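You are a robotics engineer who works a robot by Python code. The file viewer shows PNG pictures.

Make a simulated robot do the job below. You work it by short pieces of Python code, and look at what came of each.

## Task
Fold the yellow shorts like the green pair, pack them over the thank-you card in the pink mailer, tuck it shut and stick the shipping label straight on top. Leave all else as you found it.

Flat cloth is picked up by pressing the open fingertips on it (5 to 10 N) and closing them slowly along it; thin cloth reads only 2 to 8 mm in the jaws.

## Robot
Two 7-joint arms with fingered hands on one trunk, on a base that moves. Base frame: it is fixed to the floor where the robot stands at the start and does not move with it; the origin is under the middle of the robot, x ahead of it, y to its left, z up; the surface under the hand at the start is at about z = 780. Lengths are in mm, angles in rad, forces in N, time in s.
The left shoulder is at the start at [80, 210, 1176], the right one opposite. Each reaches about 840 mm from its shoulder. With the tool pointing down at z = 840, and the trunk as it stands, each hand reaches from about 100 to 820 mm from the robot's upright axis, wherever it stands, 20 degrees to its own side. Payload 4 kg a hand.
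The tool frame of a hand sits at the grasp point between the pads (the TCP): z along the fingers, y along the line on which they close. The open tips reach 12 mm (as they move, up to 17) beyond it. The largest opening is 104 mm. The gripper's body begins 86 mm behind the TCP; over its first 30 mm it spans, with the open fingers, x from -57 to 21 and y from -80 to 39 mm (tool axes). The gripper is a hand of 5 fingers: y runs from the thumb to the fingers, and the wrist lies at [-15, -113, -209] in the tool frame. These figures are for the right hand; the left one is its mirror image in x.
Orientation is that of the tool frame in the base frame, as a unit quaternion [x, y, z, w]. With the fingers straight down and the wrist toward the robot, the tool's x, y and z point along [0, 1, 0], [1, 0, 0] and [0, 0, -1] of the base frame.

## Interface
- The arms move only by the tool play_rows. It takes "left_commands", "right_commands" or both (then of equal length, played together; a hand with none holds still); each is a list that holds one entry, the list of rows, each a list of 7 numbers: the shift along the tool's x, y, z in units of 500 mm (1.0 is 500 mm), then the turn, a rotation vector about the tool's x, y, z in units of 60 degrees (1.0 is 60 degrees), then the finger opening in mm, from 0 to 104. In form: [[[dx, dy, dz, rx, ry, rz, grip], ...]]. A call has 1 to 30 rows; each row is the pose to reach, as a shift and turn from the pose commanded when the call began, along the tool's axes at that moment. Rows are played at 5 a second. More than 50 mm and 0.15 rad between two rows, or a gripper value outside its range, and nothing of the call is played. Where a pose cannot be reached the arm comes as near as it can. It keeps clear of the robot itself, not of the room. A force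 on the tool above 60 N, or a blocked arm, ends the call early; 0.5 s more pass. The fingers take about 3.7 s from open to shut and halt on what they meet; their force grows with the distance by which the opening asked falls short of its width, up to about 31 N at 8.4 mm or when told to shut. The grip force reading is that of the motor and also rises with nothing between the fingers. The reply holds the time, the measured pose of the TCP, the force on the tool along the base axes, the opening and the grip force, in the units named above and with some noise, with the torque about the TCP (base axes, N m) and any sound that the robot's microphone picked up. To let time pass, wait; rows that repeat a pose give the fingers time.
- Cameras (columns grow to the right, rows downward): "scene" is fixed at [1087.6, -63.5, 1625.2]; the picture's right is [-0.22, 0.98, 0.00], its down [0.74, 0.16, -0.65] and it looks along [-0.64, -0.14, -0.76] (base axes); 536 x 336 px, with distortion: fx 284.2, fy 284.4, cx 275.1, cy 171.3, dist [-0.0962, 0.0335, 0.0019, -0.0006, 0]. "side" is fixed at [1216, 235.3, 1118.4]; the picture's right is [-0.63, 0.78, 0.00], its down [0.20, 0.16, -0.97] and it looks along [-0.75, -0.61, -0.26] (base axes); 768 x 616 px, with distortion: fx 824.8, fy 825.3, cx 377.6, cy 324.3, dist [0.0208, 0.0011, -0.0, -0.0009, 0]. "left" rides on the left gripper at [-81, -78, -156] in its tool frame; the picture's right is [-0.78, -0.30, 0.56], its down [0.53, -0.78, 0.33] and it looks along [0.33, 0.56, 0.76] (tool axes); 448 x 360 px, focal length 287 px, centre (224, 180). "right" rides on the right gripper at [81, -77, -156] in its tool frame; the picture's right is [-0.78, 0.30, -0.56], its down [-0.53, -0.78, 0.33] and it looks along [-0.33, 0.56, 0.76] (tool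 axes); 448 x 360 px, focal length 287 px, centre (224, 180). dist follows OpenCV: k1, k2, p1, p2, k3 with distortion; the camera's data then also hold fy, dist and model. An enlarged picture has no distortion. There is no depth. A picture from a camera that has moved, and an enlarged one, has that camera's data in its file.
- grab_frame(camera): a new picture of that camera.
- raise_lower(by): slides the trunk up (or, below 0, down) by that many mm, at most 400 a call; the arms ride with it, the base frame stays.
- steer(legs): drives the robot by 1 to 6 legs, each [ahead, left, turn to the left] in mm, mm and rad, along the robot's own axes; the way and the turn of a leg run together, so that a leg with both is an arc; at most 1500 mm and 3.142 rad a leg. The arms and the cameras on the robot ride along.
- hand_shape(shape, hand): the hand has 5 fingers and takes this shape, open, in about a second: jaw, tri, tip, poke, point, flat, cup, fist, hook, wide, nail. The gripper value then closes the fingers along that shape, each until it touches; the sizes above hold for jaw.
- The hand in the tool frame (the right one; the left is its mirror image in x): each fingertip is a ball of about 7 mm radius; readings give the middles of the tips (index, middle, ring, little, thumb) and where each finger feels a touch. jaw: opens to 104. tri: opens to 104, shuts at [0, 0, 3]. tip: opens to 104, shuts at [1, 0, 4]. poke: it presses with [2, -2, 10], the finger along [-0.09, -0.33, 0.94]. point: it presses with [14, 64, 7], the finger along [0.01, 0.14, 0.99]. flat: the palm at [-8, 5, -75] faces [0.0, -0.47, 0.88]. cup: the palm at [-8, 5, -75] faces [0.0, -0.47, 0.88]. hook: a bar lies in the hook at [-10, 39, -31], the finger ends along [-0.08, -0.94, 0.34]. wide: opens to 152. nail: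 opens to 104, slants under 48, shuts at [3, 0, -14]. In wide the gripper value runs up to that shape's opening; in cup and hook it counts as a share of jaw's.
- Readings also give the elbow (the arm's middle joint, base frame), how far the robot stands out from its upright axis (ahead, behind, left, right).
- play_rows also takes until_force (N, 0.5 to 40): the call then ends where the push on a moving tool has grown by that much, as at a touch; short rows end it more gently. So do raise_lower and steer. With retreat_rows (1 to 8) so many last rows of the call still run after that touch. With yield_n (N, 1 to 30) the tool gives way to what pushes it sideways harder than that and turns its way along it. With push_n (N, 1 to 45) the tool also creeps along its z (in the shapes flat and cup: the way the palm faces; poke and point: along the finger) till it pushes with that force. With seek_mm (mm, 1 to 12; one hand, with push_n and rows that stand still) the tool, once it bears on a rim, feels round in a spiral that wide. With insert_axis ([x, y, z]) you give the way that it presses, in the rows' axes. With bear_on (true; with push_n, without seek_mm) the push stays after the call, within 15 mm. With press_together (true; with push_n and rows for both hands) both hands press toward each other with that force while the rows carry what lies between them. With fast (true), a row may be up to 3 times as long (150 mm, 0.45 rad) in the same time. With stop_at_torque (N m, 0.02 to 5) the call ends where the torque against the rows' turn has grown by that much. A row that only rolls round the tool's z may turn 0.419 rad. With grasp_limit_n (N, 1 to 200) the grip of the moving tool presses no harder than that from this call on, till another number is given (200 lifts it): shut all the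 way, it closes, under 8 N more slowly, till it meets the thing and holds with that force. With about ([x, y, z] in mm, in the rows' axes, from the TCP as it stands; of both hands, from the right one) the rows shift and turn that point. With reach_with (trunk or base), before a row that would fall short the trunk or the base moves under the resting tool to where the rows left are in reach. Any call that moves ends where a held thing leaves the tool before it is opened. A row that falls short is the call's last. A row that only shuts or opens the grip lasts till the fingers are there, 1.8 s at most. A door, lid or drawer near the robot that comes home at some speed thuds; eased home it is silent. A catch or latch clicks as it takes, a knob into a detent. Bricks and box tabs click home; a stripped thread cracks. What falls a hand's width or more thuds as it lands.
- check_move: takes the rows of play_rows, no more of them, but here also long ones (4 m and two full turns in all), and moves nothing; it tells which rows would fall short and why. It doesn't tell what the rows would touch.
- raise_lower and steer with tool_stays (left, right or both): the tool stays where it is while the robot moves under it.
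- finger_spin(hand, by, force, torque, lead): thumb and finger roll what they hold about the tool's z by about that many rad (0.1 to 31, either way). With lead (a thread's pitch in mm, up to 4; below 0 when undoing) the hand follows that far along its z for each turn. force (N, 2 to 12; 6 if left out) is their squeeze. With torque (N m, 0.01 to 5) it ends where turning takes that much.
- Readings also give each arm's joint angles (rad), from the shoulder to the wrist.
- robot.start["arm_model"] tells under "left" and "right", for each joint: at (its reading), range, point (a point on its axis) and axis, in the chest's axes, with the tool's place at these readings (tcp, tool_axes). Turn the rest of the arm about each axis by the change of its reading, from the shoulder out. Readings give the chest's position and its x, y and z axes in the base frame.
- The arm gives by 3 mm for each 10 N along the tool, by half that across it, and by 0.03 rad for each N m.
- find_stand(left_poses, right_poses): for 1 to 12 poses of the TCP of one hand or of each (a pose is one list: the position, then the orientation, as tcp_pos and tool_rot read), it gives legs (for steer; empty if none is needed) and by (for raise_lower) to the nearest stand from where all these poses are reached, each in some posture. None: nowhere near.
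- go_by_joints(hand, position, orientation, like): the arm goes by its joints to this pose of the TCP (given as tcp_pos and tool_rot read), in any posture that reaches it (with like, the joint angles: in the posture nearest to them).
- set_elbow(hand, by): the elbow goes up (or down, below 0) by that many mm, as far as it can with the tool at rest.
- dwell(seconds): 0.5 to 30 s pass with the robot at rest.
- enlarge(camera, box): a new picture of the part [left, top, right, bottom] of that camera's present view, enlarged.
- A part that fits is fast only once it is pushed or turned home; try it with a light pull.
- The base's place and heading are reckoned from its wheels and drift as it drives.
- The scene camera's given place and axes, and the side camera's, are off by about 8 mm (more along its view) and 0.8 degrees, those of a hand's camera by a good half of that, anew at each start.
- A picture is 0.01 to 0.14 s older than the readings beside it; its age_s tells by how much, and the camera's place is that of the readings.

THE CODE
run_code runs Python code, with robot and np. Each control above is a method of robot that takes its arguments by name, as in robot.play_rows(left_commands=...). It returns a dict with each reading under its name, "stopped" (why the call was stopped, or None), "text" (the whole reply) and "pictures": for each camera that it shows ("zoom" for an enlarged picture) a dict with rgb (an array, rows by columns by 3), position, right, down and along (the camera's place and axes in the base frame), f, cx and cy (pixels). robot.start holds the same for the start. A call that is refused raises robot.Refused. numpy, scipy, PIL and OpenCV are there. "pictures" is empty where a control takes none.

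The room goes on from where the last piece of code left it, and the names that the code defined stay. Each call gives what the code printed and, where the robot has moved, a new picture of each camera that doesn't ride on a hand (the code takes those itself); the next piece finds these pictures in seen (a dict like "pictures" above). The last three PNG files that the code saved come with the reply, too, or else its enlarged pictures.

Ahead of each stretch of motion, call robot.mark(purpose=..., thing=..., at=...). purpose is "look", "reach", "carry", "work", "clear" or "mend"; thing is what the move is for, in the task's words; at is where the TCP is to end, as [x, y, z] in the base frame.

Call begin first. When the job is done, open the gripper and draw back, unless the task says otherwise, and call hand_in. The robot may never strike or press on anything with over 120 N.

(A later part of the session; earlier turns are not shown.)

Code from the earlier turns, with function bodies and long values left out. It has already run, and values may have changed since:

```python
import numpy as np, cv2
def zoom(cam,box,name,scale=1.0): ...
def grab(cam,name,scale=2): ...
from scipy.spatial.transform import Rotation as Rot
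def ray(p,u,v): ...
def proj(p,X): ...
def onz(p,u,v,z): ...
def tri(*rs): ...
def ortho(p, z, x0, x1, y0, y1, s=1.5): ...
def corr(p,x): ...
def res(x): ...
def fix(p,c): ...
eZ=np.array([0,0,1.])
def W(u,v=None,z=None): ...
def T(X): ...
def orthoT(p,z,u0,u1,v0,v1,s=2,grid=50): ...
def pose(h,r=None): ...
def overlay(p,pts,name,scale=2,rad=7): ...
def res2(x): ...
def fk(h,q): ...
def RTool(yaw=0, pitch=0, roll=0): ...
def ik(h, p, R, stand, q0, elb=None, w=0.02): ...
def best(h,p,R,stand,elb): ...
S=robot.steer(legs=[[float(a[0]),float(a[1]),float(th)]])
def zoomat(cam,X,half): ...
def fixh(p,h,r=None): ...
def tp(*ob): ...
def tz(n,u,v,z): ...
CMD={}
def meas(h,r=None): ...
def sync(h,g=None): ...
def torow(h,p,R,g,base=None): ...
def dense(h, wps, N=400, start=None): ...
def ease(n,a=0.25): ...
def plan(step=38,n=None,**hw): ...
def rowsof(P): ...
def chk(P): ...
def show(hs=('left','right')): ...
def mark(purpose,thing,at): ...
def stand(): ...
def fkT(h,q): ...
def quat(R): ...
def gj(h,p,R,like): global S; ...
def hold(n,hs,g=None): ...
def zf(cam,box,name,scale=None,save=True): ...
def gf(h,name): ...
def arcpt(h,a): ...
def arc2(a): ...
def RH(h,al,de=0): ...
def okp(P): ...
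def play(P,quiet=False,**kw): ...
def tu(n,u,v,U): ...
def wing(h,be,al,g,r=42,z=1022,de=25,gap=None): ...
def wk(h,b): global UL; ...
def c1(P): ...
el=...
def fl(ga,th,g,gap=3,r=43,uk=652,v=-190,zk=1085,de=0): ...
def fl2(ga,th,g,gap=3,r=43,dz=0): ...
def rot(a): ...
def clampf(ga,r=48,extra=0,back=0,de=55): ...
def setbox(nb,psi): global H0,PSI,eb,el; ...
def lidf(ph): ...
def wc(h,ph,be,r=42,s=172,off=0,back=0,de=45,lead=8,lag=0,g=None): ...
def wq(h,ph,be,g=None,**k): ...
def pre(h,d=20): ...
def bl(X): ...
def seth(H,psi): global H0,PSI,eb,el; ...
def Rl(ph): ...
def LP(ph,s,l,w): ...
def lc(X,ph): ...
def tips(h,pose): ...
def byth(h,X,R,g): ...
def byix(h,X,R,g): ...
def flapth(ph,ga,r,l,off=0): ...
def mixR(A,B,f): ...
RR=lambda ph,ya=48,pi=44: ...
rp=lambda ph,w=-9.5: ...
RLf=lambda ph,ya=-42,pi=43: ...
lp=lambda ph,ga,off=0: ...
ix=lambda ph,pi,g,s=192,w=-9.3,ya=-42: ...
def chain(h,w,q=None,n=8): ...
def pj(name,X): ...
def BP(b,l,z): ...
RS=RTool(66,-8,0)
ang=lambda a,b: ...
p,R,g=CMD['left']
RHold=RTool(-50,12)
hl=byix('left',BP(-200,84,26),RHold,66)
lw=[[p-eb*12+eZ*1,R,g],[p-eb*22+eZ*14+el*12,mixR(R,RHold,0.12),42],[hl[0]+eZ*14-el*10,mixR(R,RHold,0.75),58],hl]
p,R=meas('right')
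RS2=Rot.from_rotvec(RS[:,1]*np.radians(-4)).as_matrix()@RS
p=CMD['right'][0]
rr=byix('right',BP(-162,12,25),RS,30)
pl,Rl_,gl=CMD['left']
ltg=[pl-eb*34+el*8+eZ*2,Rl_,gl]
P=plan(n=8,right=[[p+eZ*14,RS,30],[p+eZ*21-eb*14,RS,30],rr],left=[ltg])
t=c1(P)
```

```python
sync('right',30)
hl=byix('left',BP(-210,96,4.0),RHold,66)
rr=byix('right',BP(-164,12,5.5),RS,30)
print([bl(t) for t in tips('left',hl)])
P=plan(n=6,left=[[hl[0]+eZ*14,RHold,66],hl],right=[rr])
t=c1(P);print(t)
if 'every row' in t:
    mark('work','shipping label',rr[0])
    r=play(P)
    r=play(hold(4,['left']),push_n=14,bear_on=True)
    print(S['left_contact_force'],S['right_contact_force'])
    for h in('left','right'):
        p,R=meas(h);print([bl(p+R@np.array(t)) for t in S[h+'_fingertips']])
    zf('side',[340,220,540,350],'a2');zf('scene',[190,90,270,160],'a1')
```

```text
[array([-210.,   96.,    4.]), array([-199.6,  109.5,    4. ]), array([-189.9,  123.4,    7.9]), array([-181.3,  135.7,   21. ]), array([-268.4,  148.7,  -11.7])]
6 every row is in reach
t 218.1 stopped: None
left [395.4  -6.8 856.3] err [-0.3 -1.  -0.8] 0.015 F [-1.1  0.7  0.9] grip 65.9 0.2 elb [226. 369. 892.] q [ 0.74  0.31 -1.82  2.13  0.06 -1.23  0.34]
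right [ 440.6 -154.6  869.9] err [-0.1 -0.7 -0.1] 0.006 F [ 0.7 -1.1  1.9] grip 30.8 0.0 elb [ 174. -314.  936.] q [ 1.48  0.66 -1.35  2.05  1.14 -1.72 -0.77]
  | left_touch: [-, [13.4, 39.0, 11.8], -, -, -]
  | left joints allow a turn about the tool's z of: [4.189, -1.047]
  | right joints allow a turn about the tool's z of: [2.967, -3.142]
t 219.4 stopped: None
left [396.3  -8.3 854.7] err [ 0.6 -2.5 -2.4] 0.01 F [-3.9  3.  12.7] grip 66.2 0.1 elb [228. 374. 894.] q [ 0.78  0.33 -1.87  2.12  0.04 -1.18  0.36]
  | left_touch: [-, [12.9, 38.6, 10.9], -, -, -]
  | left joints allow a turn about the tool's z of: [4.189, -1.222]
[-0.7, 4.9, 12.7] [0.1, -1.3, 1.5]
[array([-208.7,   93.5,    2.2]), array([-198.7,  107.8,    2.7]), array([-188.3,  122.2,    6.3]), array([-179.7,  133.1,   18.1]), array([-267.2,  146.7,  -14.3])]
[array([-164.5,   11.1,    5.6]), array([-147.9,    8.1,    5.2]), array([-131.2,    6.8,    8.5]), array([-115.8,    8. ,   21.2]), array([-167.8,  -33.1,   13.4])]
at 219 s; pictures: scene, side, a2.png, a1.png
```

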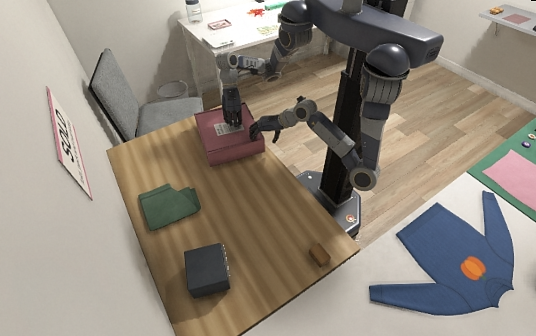

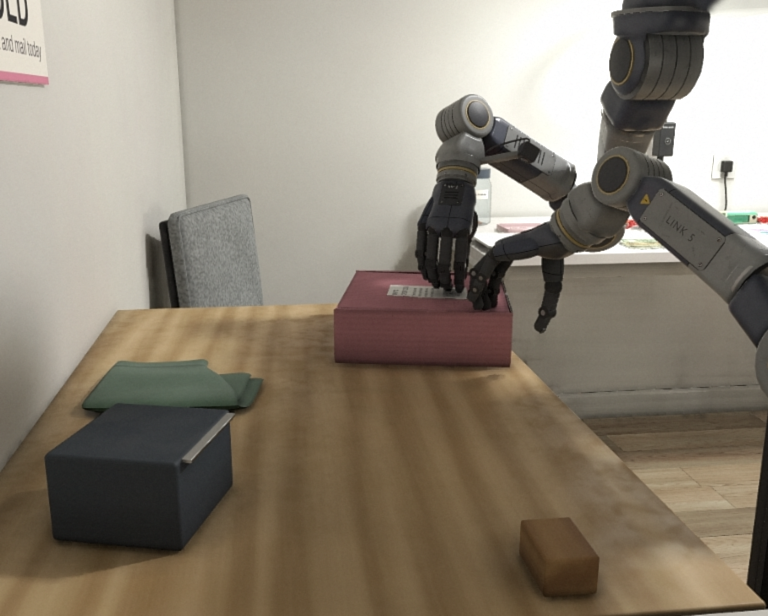

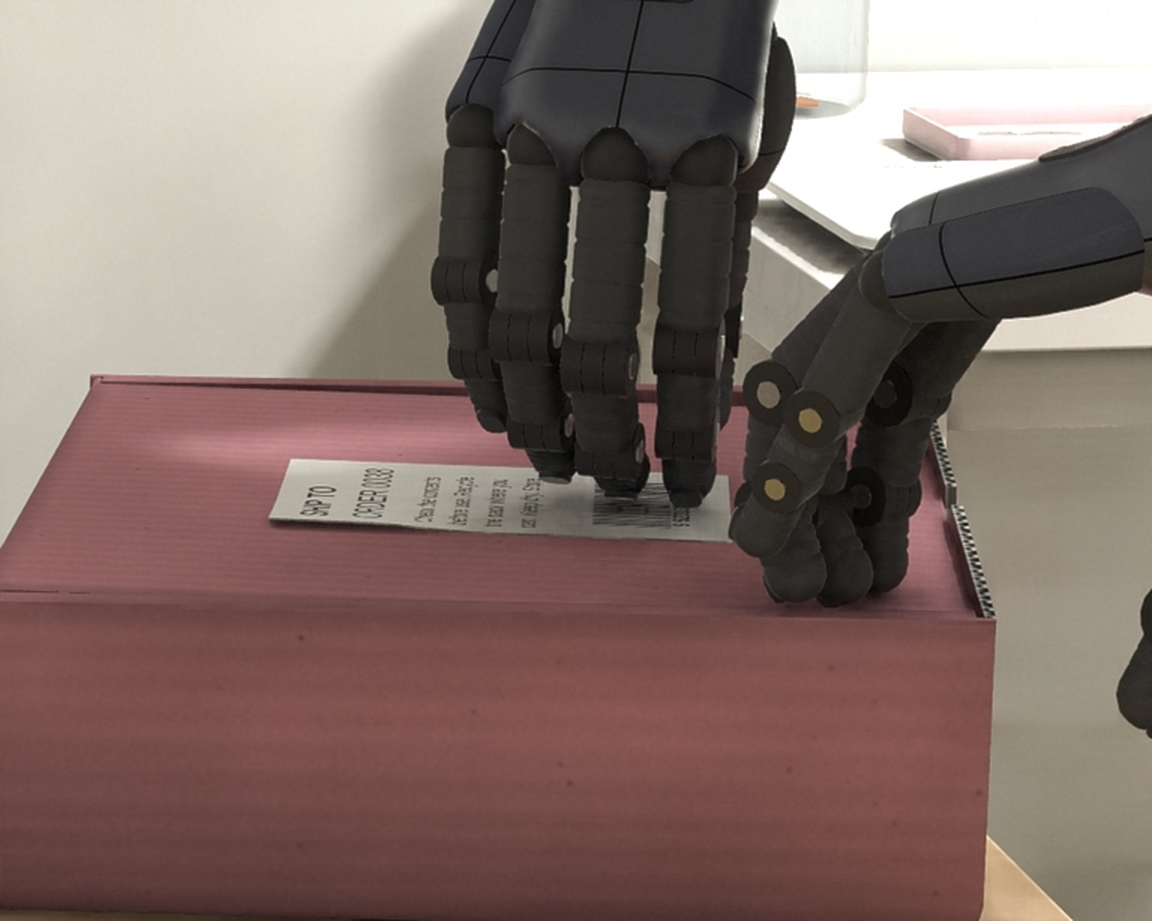

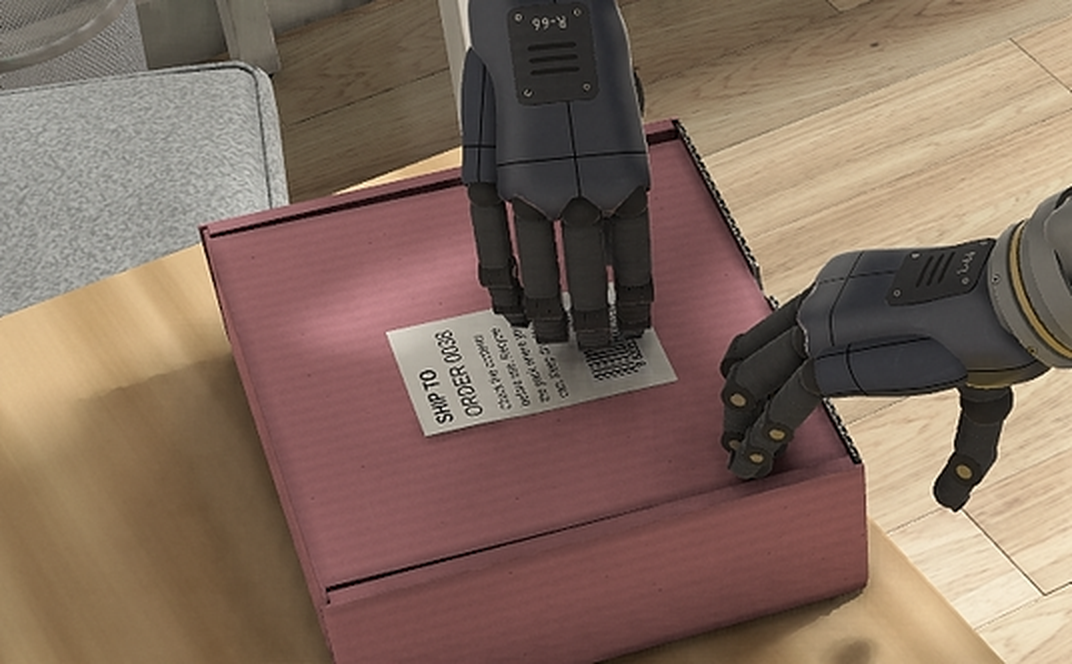

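```python
def rub(pts,v=7,holds=0):
    p,R,g=CMD['right'];cur=np.array(bl(tips('right',CMD['right'])[0])[:2]);rows=[(p,R,g)]*holds;c0=cur.copy()
    for q in pts:
        q=np.array(q,float);n=max(1,int(round(np.linalg.norm(q-cur)/v)))
        for f in np.linspace(0,1,n+1)[1:]:
            d=cur+f*(q-cur)-c0;rows.append((p+d[0]*eb+d[1]*el+eZ*d[0]*0.022,R,g))
        cur=q
    return {'right':rows}
P=rub([(-165,-17)],v=6,holds=5)
print(c1(P))
mark('work','shipping label',P['right'][-1][0])
r=play(P,push_n=9,bear_on=True)
print(S['left_contact_force'],S['right_contact_force'])
p,R=meas('right');print([bl(p+R@np.array(t)) for t in S['right_fingertips']])
zf('side',[365,265,485,325],'a2');zf('scene',[190,90,270,160],'a1');None
```

```text
10 every row is in reach
t 221.9 stopped: None
right [ 432.4 -180.   868.5] err [-1.2  2.1 -1.5] 0.012 F [0.7 3.7 6.7] grip 30.8 0.1 elb [ 157. -314.  937.] q [ 1.57  0.66 -1.34  2.02  1.19 -1.75 -0.87]
  | left_touch: [-, [13.3, 41.7, 12.3], -, -, -]
  | right_touch: [[9.0, 24.6, 11.9], -, -, -, -]
  | right joints allow a turn about the tool's z of: [0.524, -2.967]
[-1.9, 5.5, 12.2] [3.1, 2.2, 6.7]
[array([-167.4,  -14. ,    4.4]), array([-150. ,  -18.9,    3.8]), array([-133.2,  -20.1,    7.1]), array([-117.9,  -19.1,   19.9]), array([-169.8,  -60.1,   11.6])]
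at 222 s; pictures: scene, side, a2.png, a1.png
```

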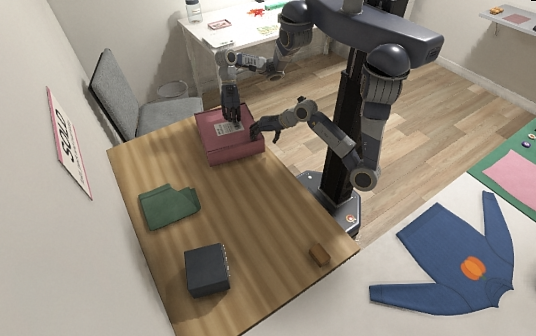

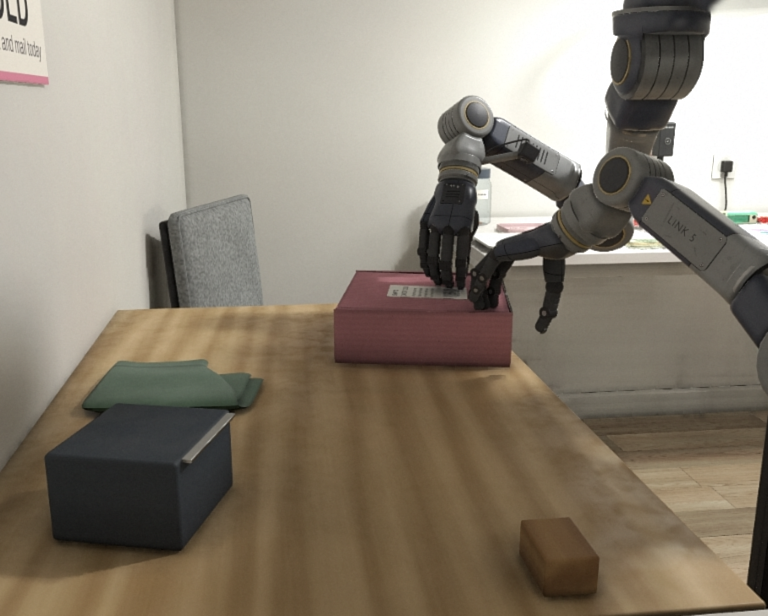

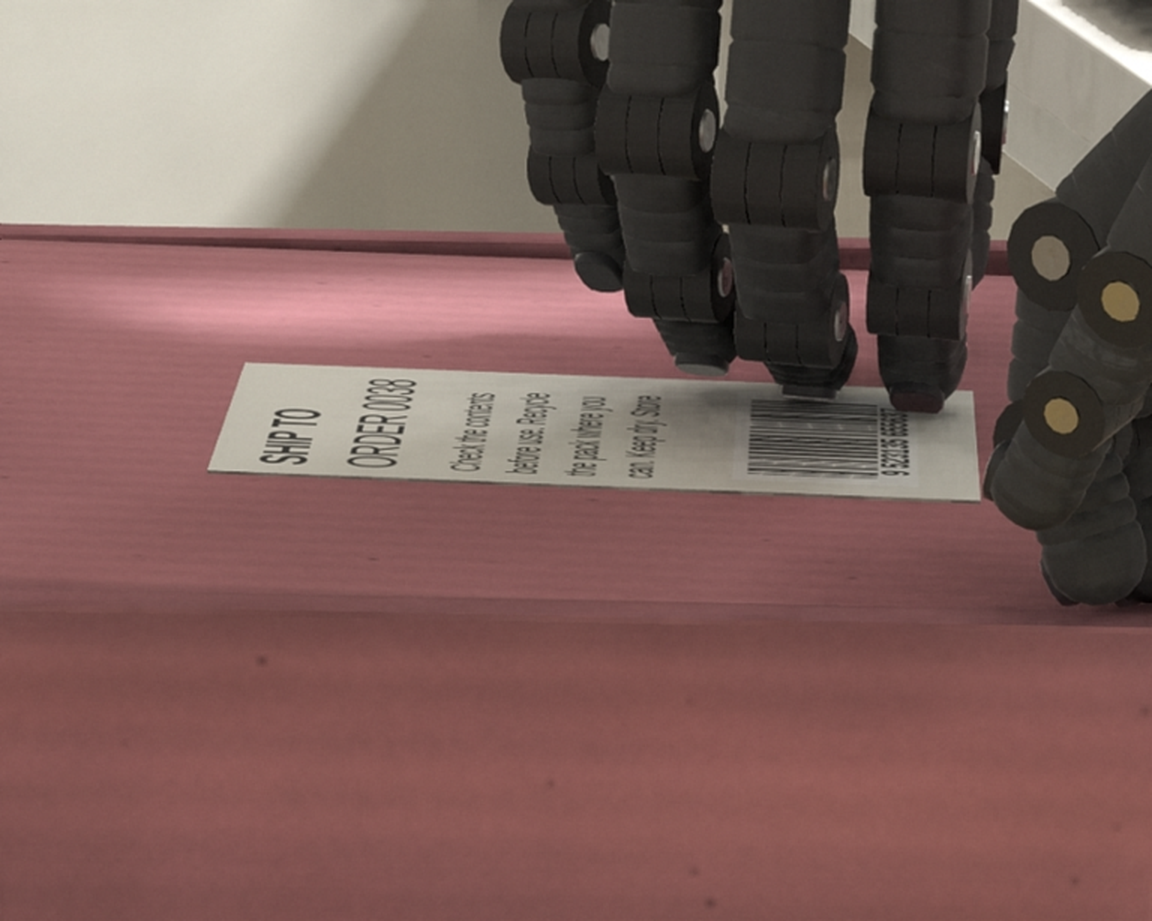

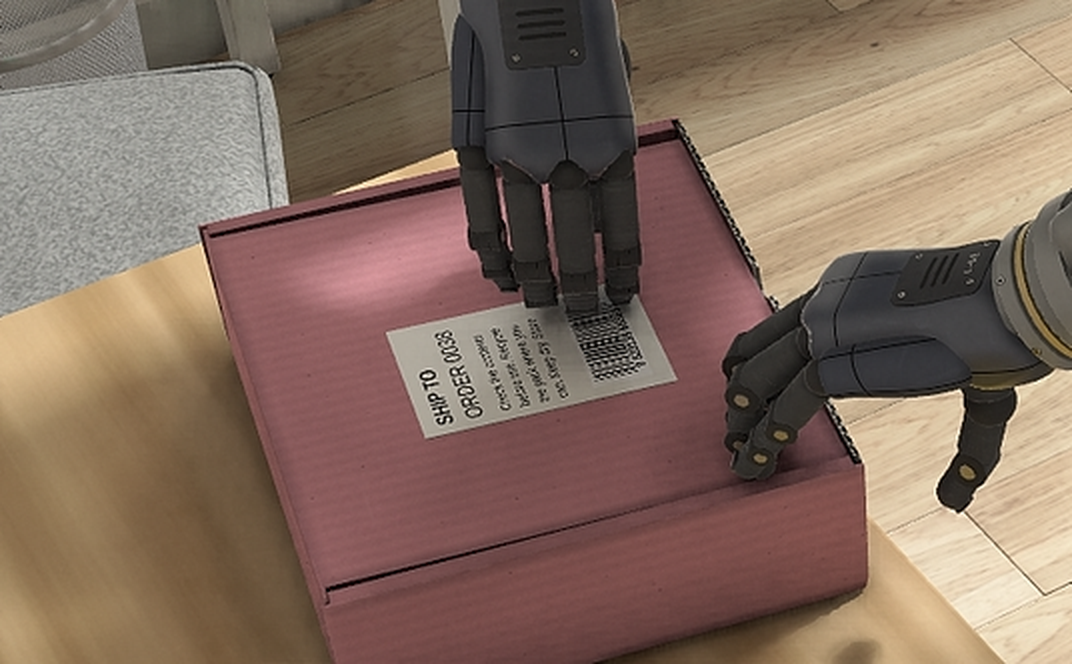

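```python
P=rub([(-165,40),(-127,40),(-127,-18),(-87,-18),(-87,42)],v=8.6)
Qy=Rot.from_rotvec(CMD['right'][1][:,1]*np.radians(1.5)).as_matrix()
P['right']=[(p,Qy@R,g) for p,R,g in P['right']]
print(len(P['right']),c1(P))
mark('work','shipping label',P['right'][-1][0])
r=play(P,push_n=10)
print(S['left_contact_force'],S['right_contact_force'])
p,R=meas('right');print([bl(p+R@np.array(t)) for t in S['right_fingertips']])
zf('side',[365,265,485,325],'a2');zf('scene',[190,90,270,160],'a1');None
```

```text
29 29 every row is in reach
t 228.2 stopped: None
right [ 522.6 -146.2  870.1] err [ 0.2 -5.  -0.2] 0.007 F [-2.5 -8.2 15.8] grip 32.7 0.1 elb [ 252. -325.  959.] q [ 1.11  0.79 -1.16  1.74  1.18 -1.63 -0.74]
  | left_touch: [-, [11.7, 38.8, 11.8], -, -, -]
  | right_touch: [[7.2, 25.1, 12.6], [-15.0, 21.4, 10.5], -, -, -]
  | right joints allow a turn about the tool's z of: [1.92, -2.618]
[0.1, -0.4, 15.5] [-7.5, -4.2, 15.8]
[array([-84.5,  39.1,   5.7]), array([-68.6,  35.4,   5.3]), array([-52.1,  31.8,   8.1]), array([-36.5,  32.7,  20.5]), array([-89. ,  -7.8,  13.2])]
at 228 s; pictures: scene, side, a2.png, a1.png
```

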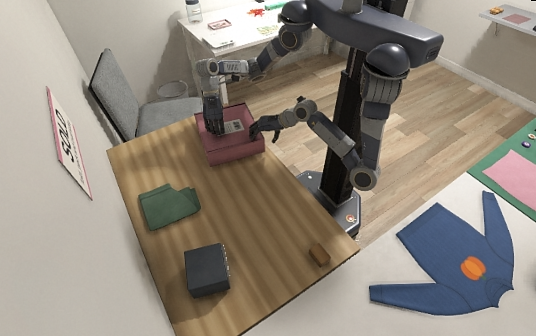

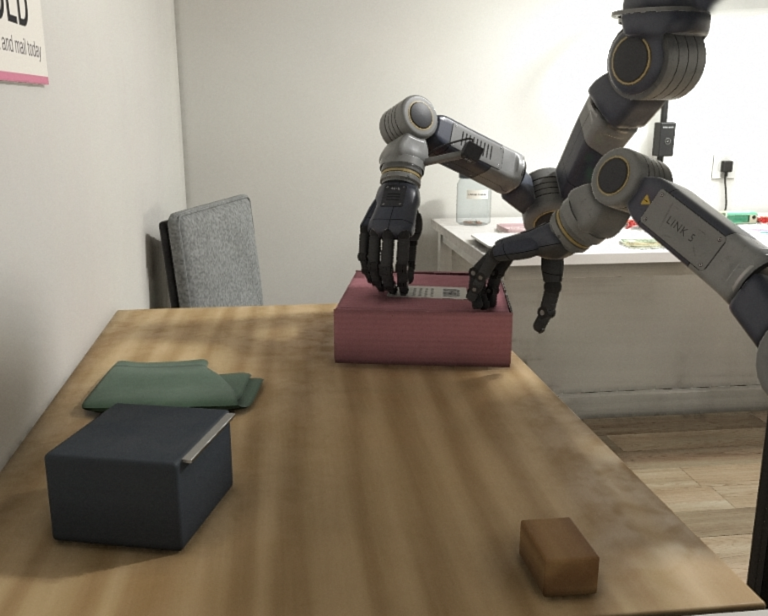

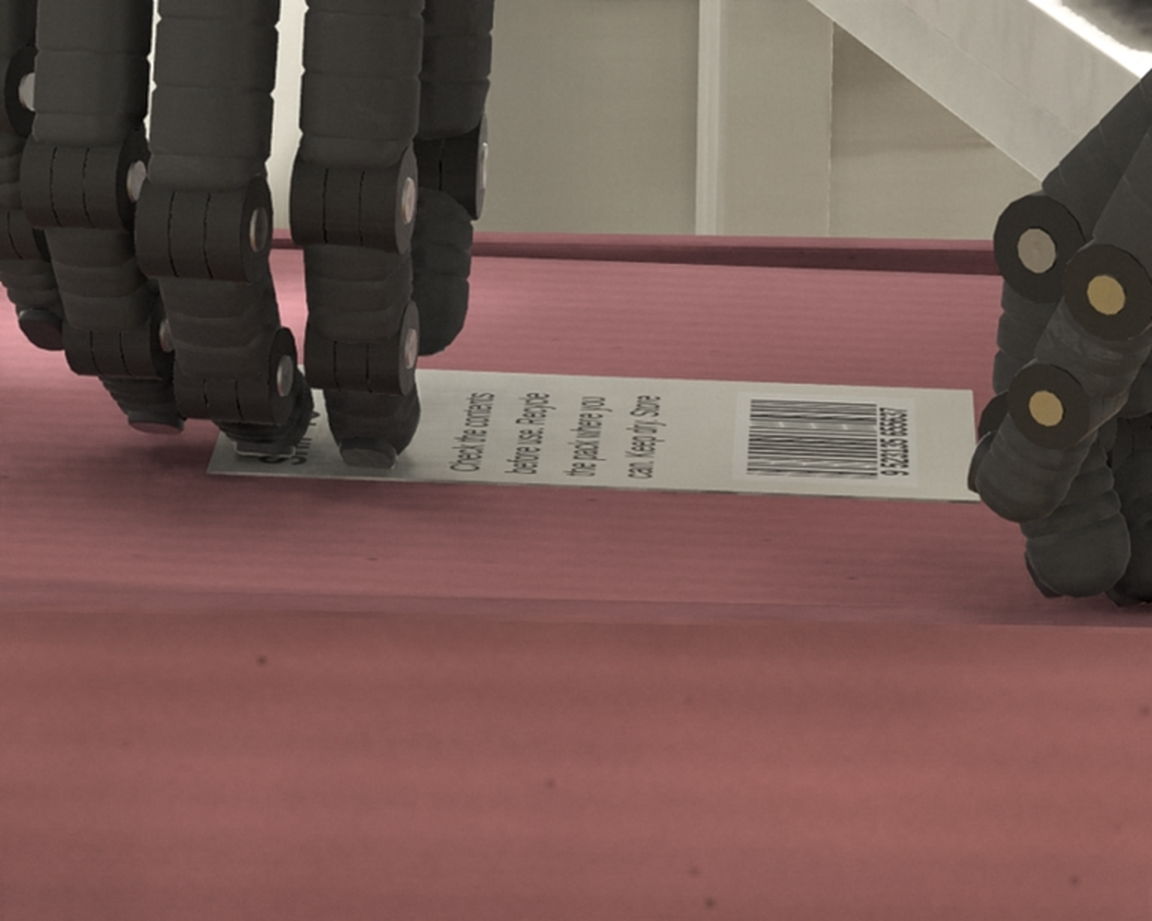

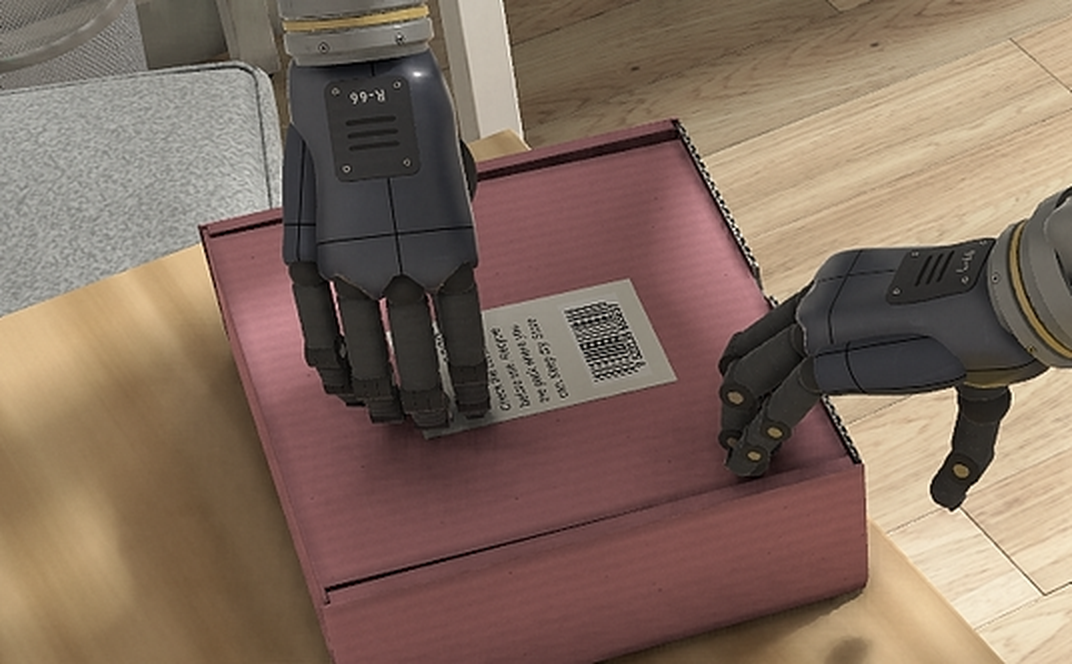

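```python
sync('right',30);sync('left',66)
pr,Rr,_=CMD['right'];pl,Rl_,_=CMD['left']
RPu=RTool(-56,30)
a0=byth('left',BP(-251,-15,-22),RPu,68)
print([bl(t) for t in tips('left',a0)])
lw=[[pl+eZ*22-eb*2,Rl_,66],byth('left',BP(-262,80,-6),mixR(Rl_,RPu,0.5),68),byth('left',BP(-255,5,-18),RPu,68),a0]
rest=[np.array([480,-390,1000.]),RTool(55,5),60]
rw=[[pr+eZ*28,Rr,32],[pr+eZ*70-el*40,Rr,40],rest]
P=plan(step=30,left=lw,right=rw)
for a,b in zip(P['left'],P['right']): print([bl(t) for t in tips('left',a)[::4]],bl(tips('right',b)[0]))
a1=byth('left',np.array([419.5,-204,835.5]),RTool(-52,30),68)
t=c1(P);print(t,c1({'left':P['left']+[a1]}))
if 'every row' in t:
    mark('mend','pink mailer',a0[0])
    r=play(P)
    zf('side',[340,220,560,380],'a2');zf('scene',[180,90,280,175],'a1')
```

```text
[array([-203.4,  -68.7,   18.1]), array([-191.7,  -56.5,   18.1]), array([-181.4,  -42.8,   21.6]), array([-174.5,  -28.6,   33.9]), array([-251.,  -15.,  -22.])]
[array([-208.3,   92.8,    9.9]), array([-266.5,  145.3,   -7.1])] [-85.5  37.4  15.9]
[array([-209.2,   92.8,   21.5]), array([-267.4,  145.3,    4.6])] [-85.4  38.   31.9]
[array([-210.4,   90.6,   24.2]), array([-268.5,  143.2,    6.9])] [-85.2  30.9  51.7]
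[array([-210.1,   76.1,   24. ]), array([-267.7,  129.2,    3.9])] [-84.8   7.8  71.6]
[array([-208.9,   53.7,   23.6]), array([-265.2,  107.7,   -0.6])] [-83.9 -13.8  84.4]
[array([-207.8,   31.2,   23.2]), array([-262.6,   85.6,   -5. ])] [-82.5 -36.3  96.5]
[array([-207.9,   13.2,   23.1]), array([-261. ,   67.6,   -8.2])] [-80.6 -60.1 107.9]
[array([-208.8,   -4.6,   23.6]), array([-259.8,   49.7,  -11.2])] [-78.2 -85.5 118.3]
[array([-209.4,  -22.2,   23.8]), array([-258.5,   31.8,  -14.1])] [ -75.3 -112.5  127.3]
[array([-208.8,  -39.6,   23.1]), array([-256.5,   14.2,  -16.7])] [ -71.9 -141.4  134.5]
[array([-206.5,  -53.6,   21.4]), array([-254.1,    0.2,  -18.8])] [ -68.7 -166.5  138.9]
[array([-204.6,  -63.3,   19.4]), array([-252.2,   -9.5,  -20.8])] [ -66.3 -184.9  140.9]
[array([-203.4,  -68.7,   18.1]), array([-251.,  -15.,  -22.])] [ -64.9 -195.6  141.7]
13 every row is in reach 14 every row is in reach
t 231.4 stopped: None
left [ 371.9 -166.7  846.9] err [ -0.2   1.4 -11.7] 0.035 F [-0.   2.9 -0.6] grip 68.9 0.0 elb [259. 295. 889.] q [-0.16  0.32 -1.3   1.74 -0.34 -0.85  0.72]
right [ 482.3 -387.7  995.3] err [ 2.3  2.3 -4.7] 0.013 F [-0.2  0.1 -0.3] grip 59.4 0.0 elb [ 178. -403. 1048.] q [ 1.51  1.17 -0.91  1.34  1.71 -1.83 -1.13]
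  | left joints allow a turn about the tool's z of: [1.047, -3.316]
  | right joints allow a turn about the tool's z of: [3.316, -1.222]
at 231 s; pictures: scene, side, a2.png, a1.png
```

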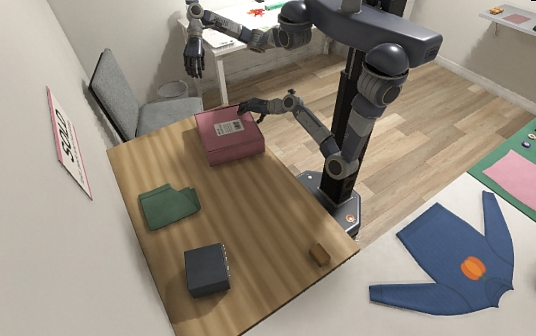

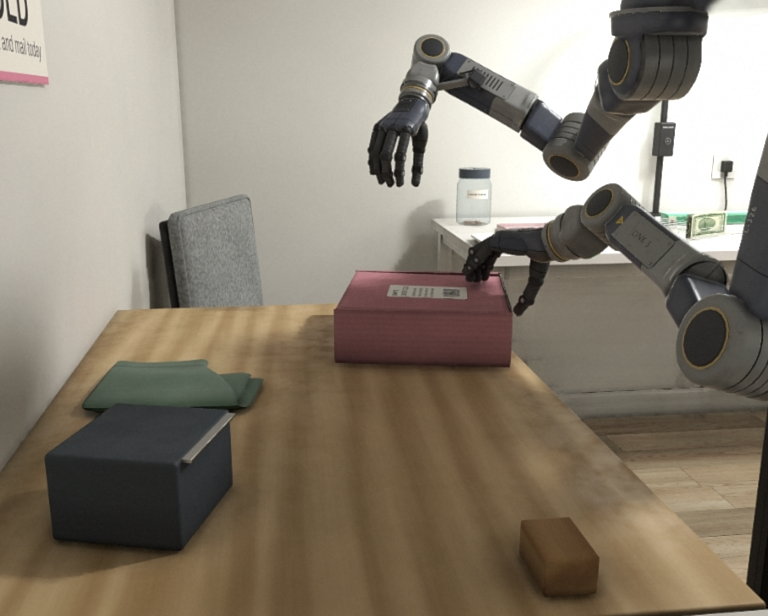

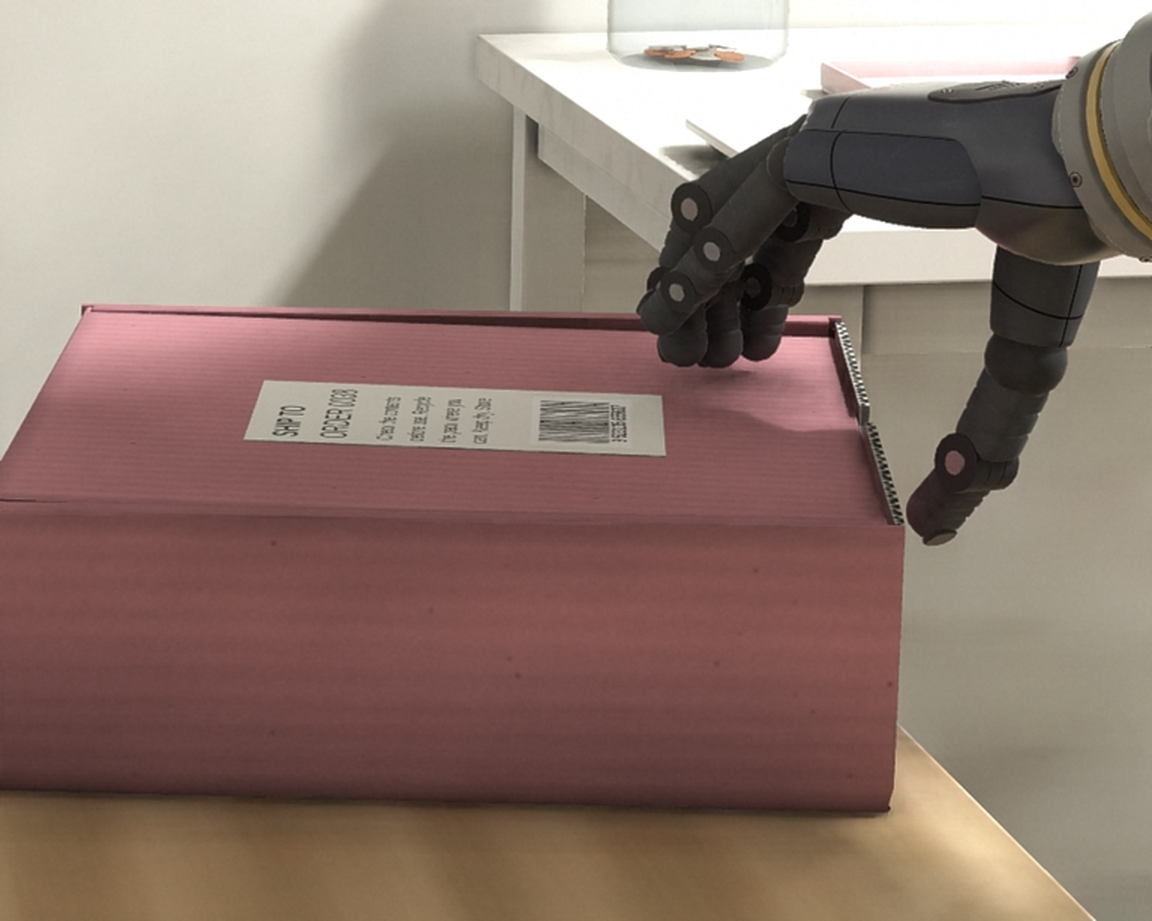

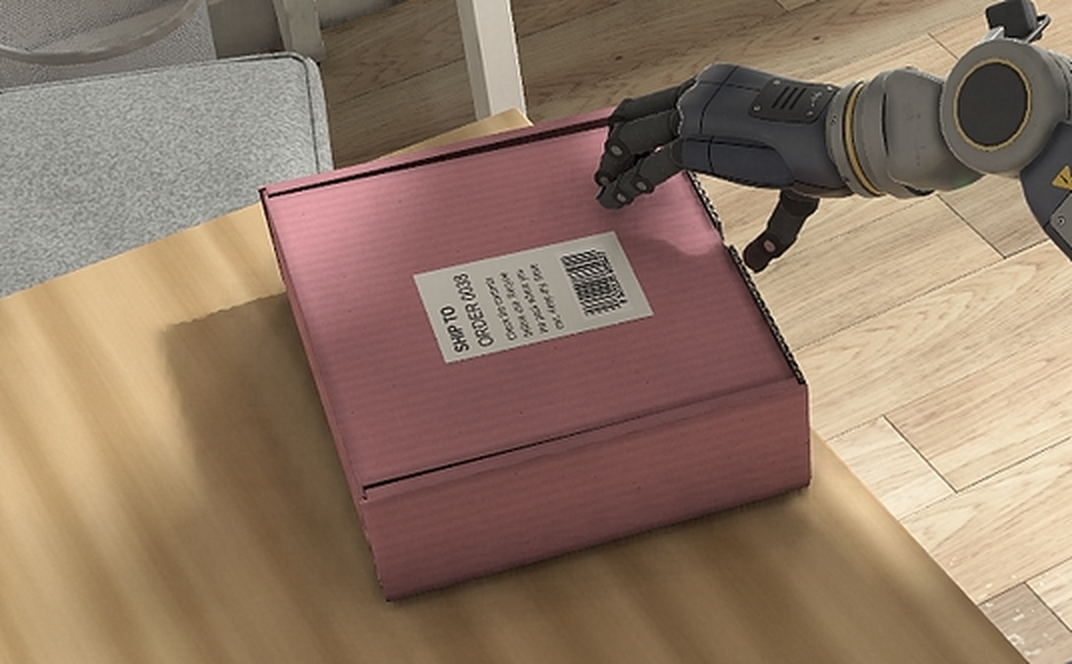

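```python
sync('left',68);sync('right',60)
c0=byth('left',BP(-240,-15,-24),RPu,68)
a1=byth('left',np.array([419.5,-202,834.]),RTool(-52,30),68)
Fp,_=dense('left',[a1])
P0=[[CMD['left'][0]+f*(c0[0]-CMD['left'][0]),mixR(CMD['left'][1],RPu,f),68] for f in(0.6,1.0)]
P={'left':P0+[[c0[0]+f*(a1[0]-c0[0]),mixR(c0[1],a1[1],f),68] for f in ease(10)]}
t=c1(P);print(t)
if 'every row' in t:
    mark('mend','pink mailer',a1[0])
    r=play(P)
    zf('side',[270,220,520,380],'a2');zf('scene',[165,90,275,175],'a1')
```

```text
12 every row is in reach
t 234.2 stopped: None
left [ 440.  -229.7  856.9] err [-0.5 -0.9 -0.2] 0.002 F [-2.4  3.4 -2. ] grip 66.7 0.1 elb [323. 237. 923.] q [-0.45  0.6  -1.1   1.43 -0.3  -0.81  0.92]
  | left_touch: [-, -, -, -, [5.4, -37.6, 5.2]]
  | left joints allow a turn about the tool's z of: [0.873, -2.618]
at 234 s; pictures: scene, side, a2.png, a1.png
```

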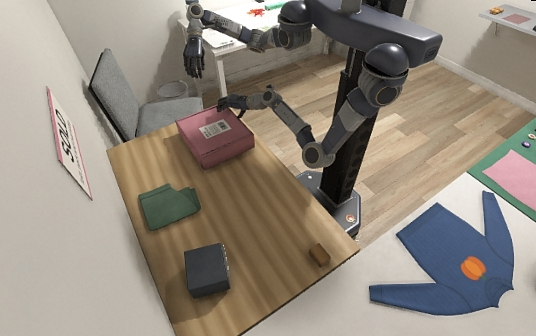

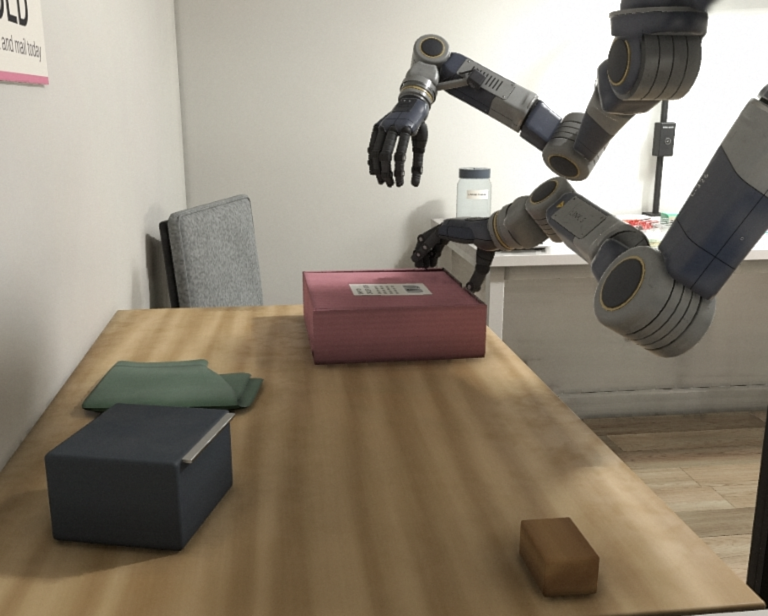

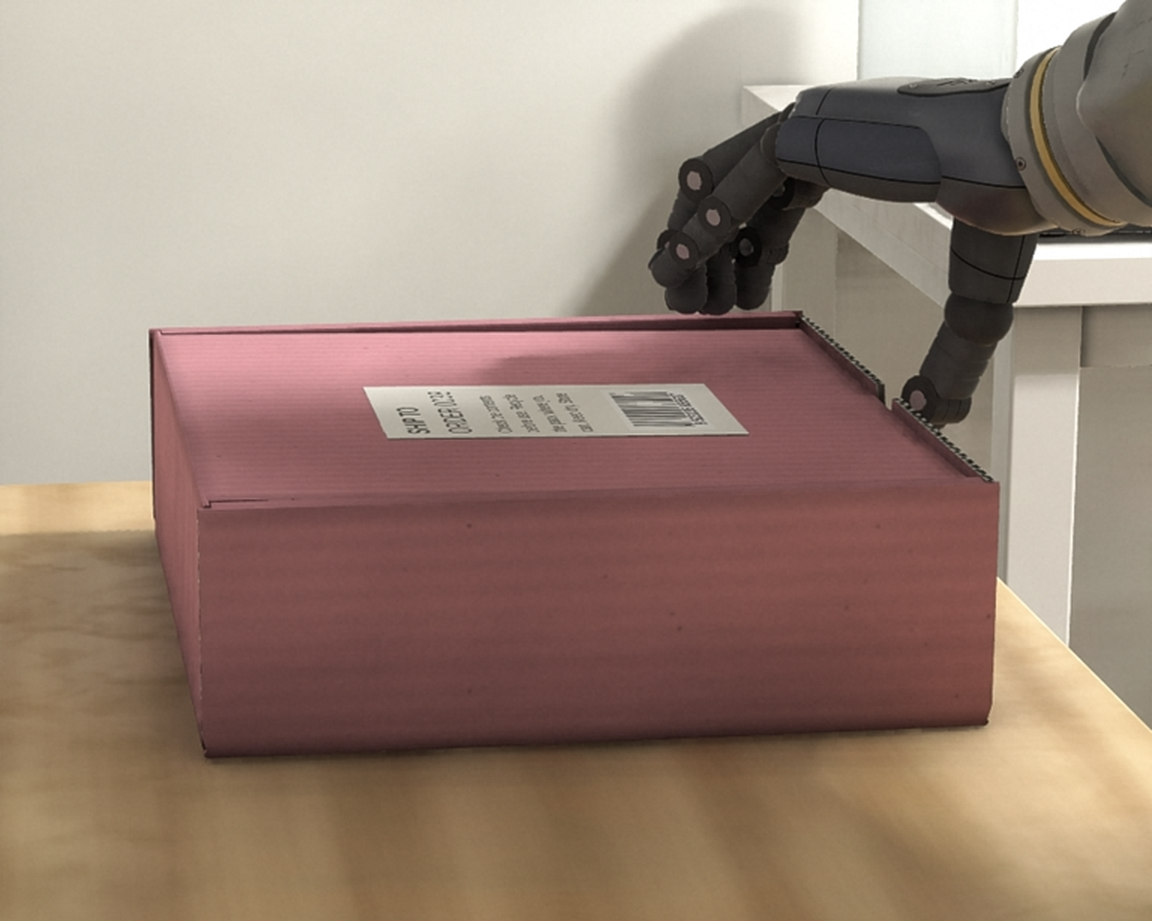

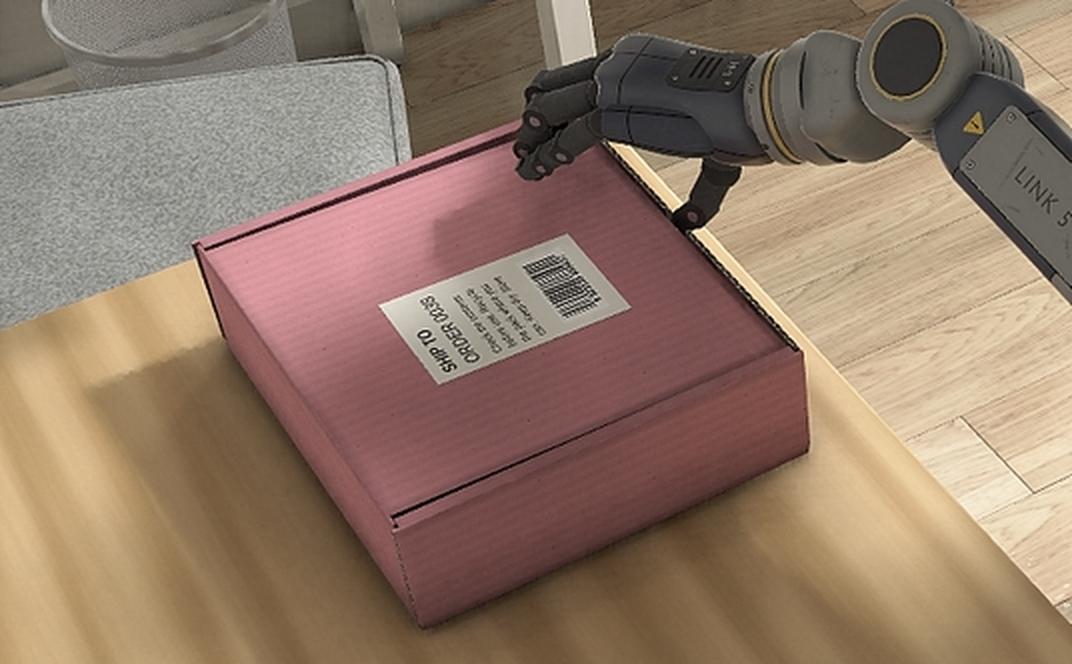

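```python
p,R,g=CMD['left']
end=[np.array([440,40,985.]),RTool(-45,25),80]
P=plan(step=36,left=[[p+np.array([-12,4,12.]),R,70],[p+np.array([-14,35,70.]),R,74],end])
t=c1(P);print(t)
if 'every row' in t:
    mark('clear','pink mailer',end[0])
    r=play(P)
    zf('side',[290,250,500,380],'a2');zf('scene',[170,100,262,172],'a1');gf('left','a4')
```

```text
12 every row is in reach
t 237.0 stopped: None
left [440.1  39.1 984.5] err [ 0.1 -0.9 -0.5] 0.006 F [-1.5  0.8 -2.5] grip 80.7 0.1 elb [222. 342. 884.] q [ 0.53  0.27 -1.23  2.39  0.22 -1.36  0.13]
  | left joints allow a turn about the tool's z of: [4.363, -1.047]
at 237 s; pictures: scene, side, a2.png, a1.png, a4.png
```

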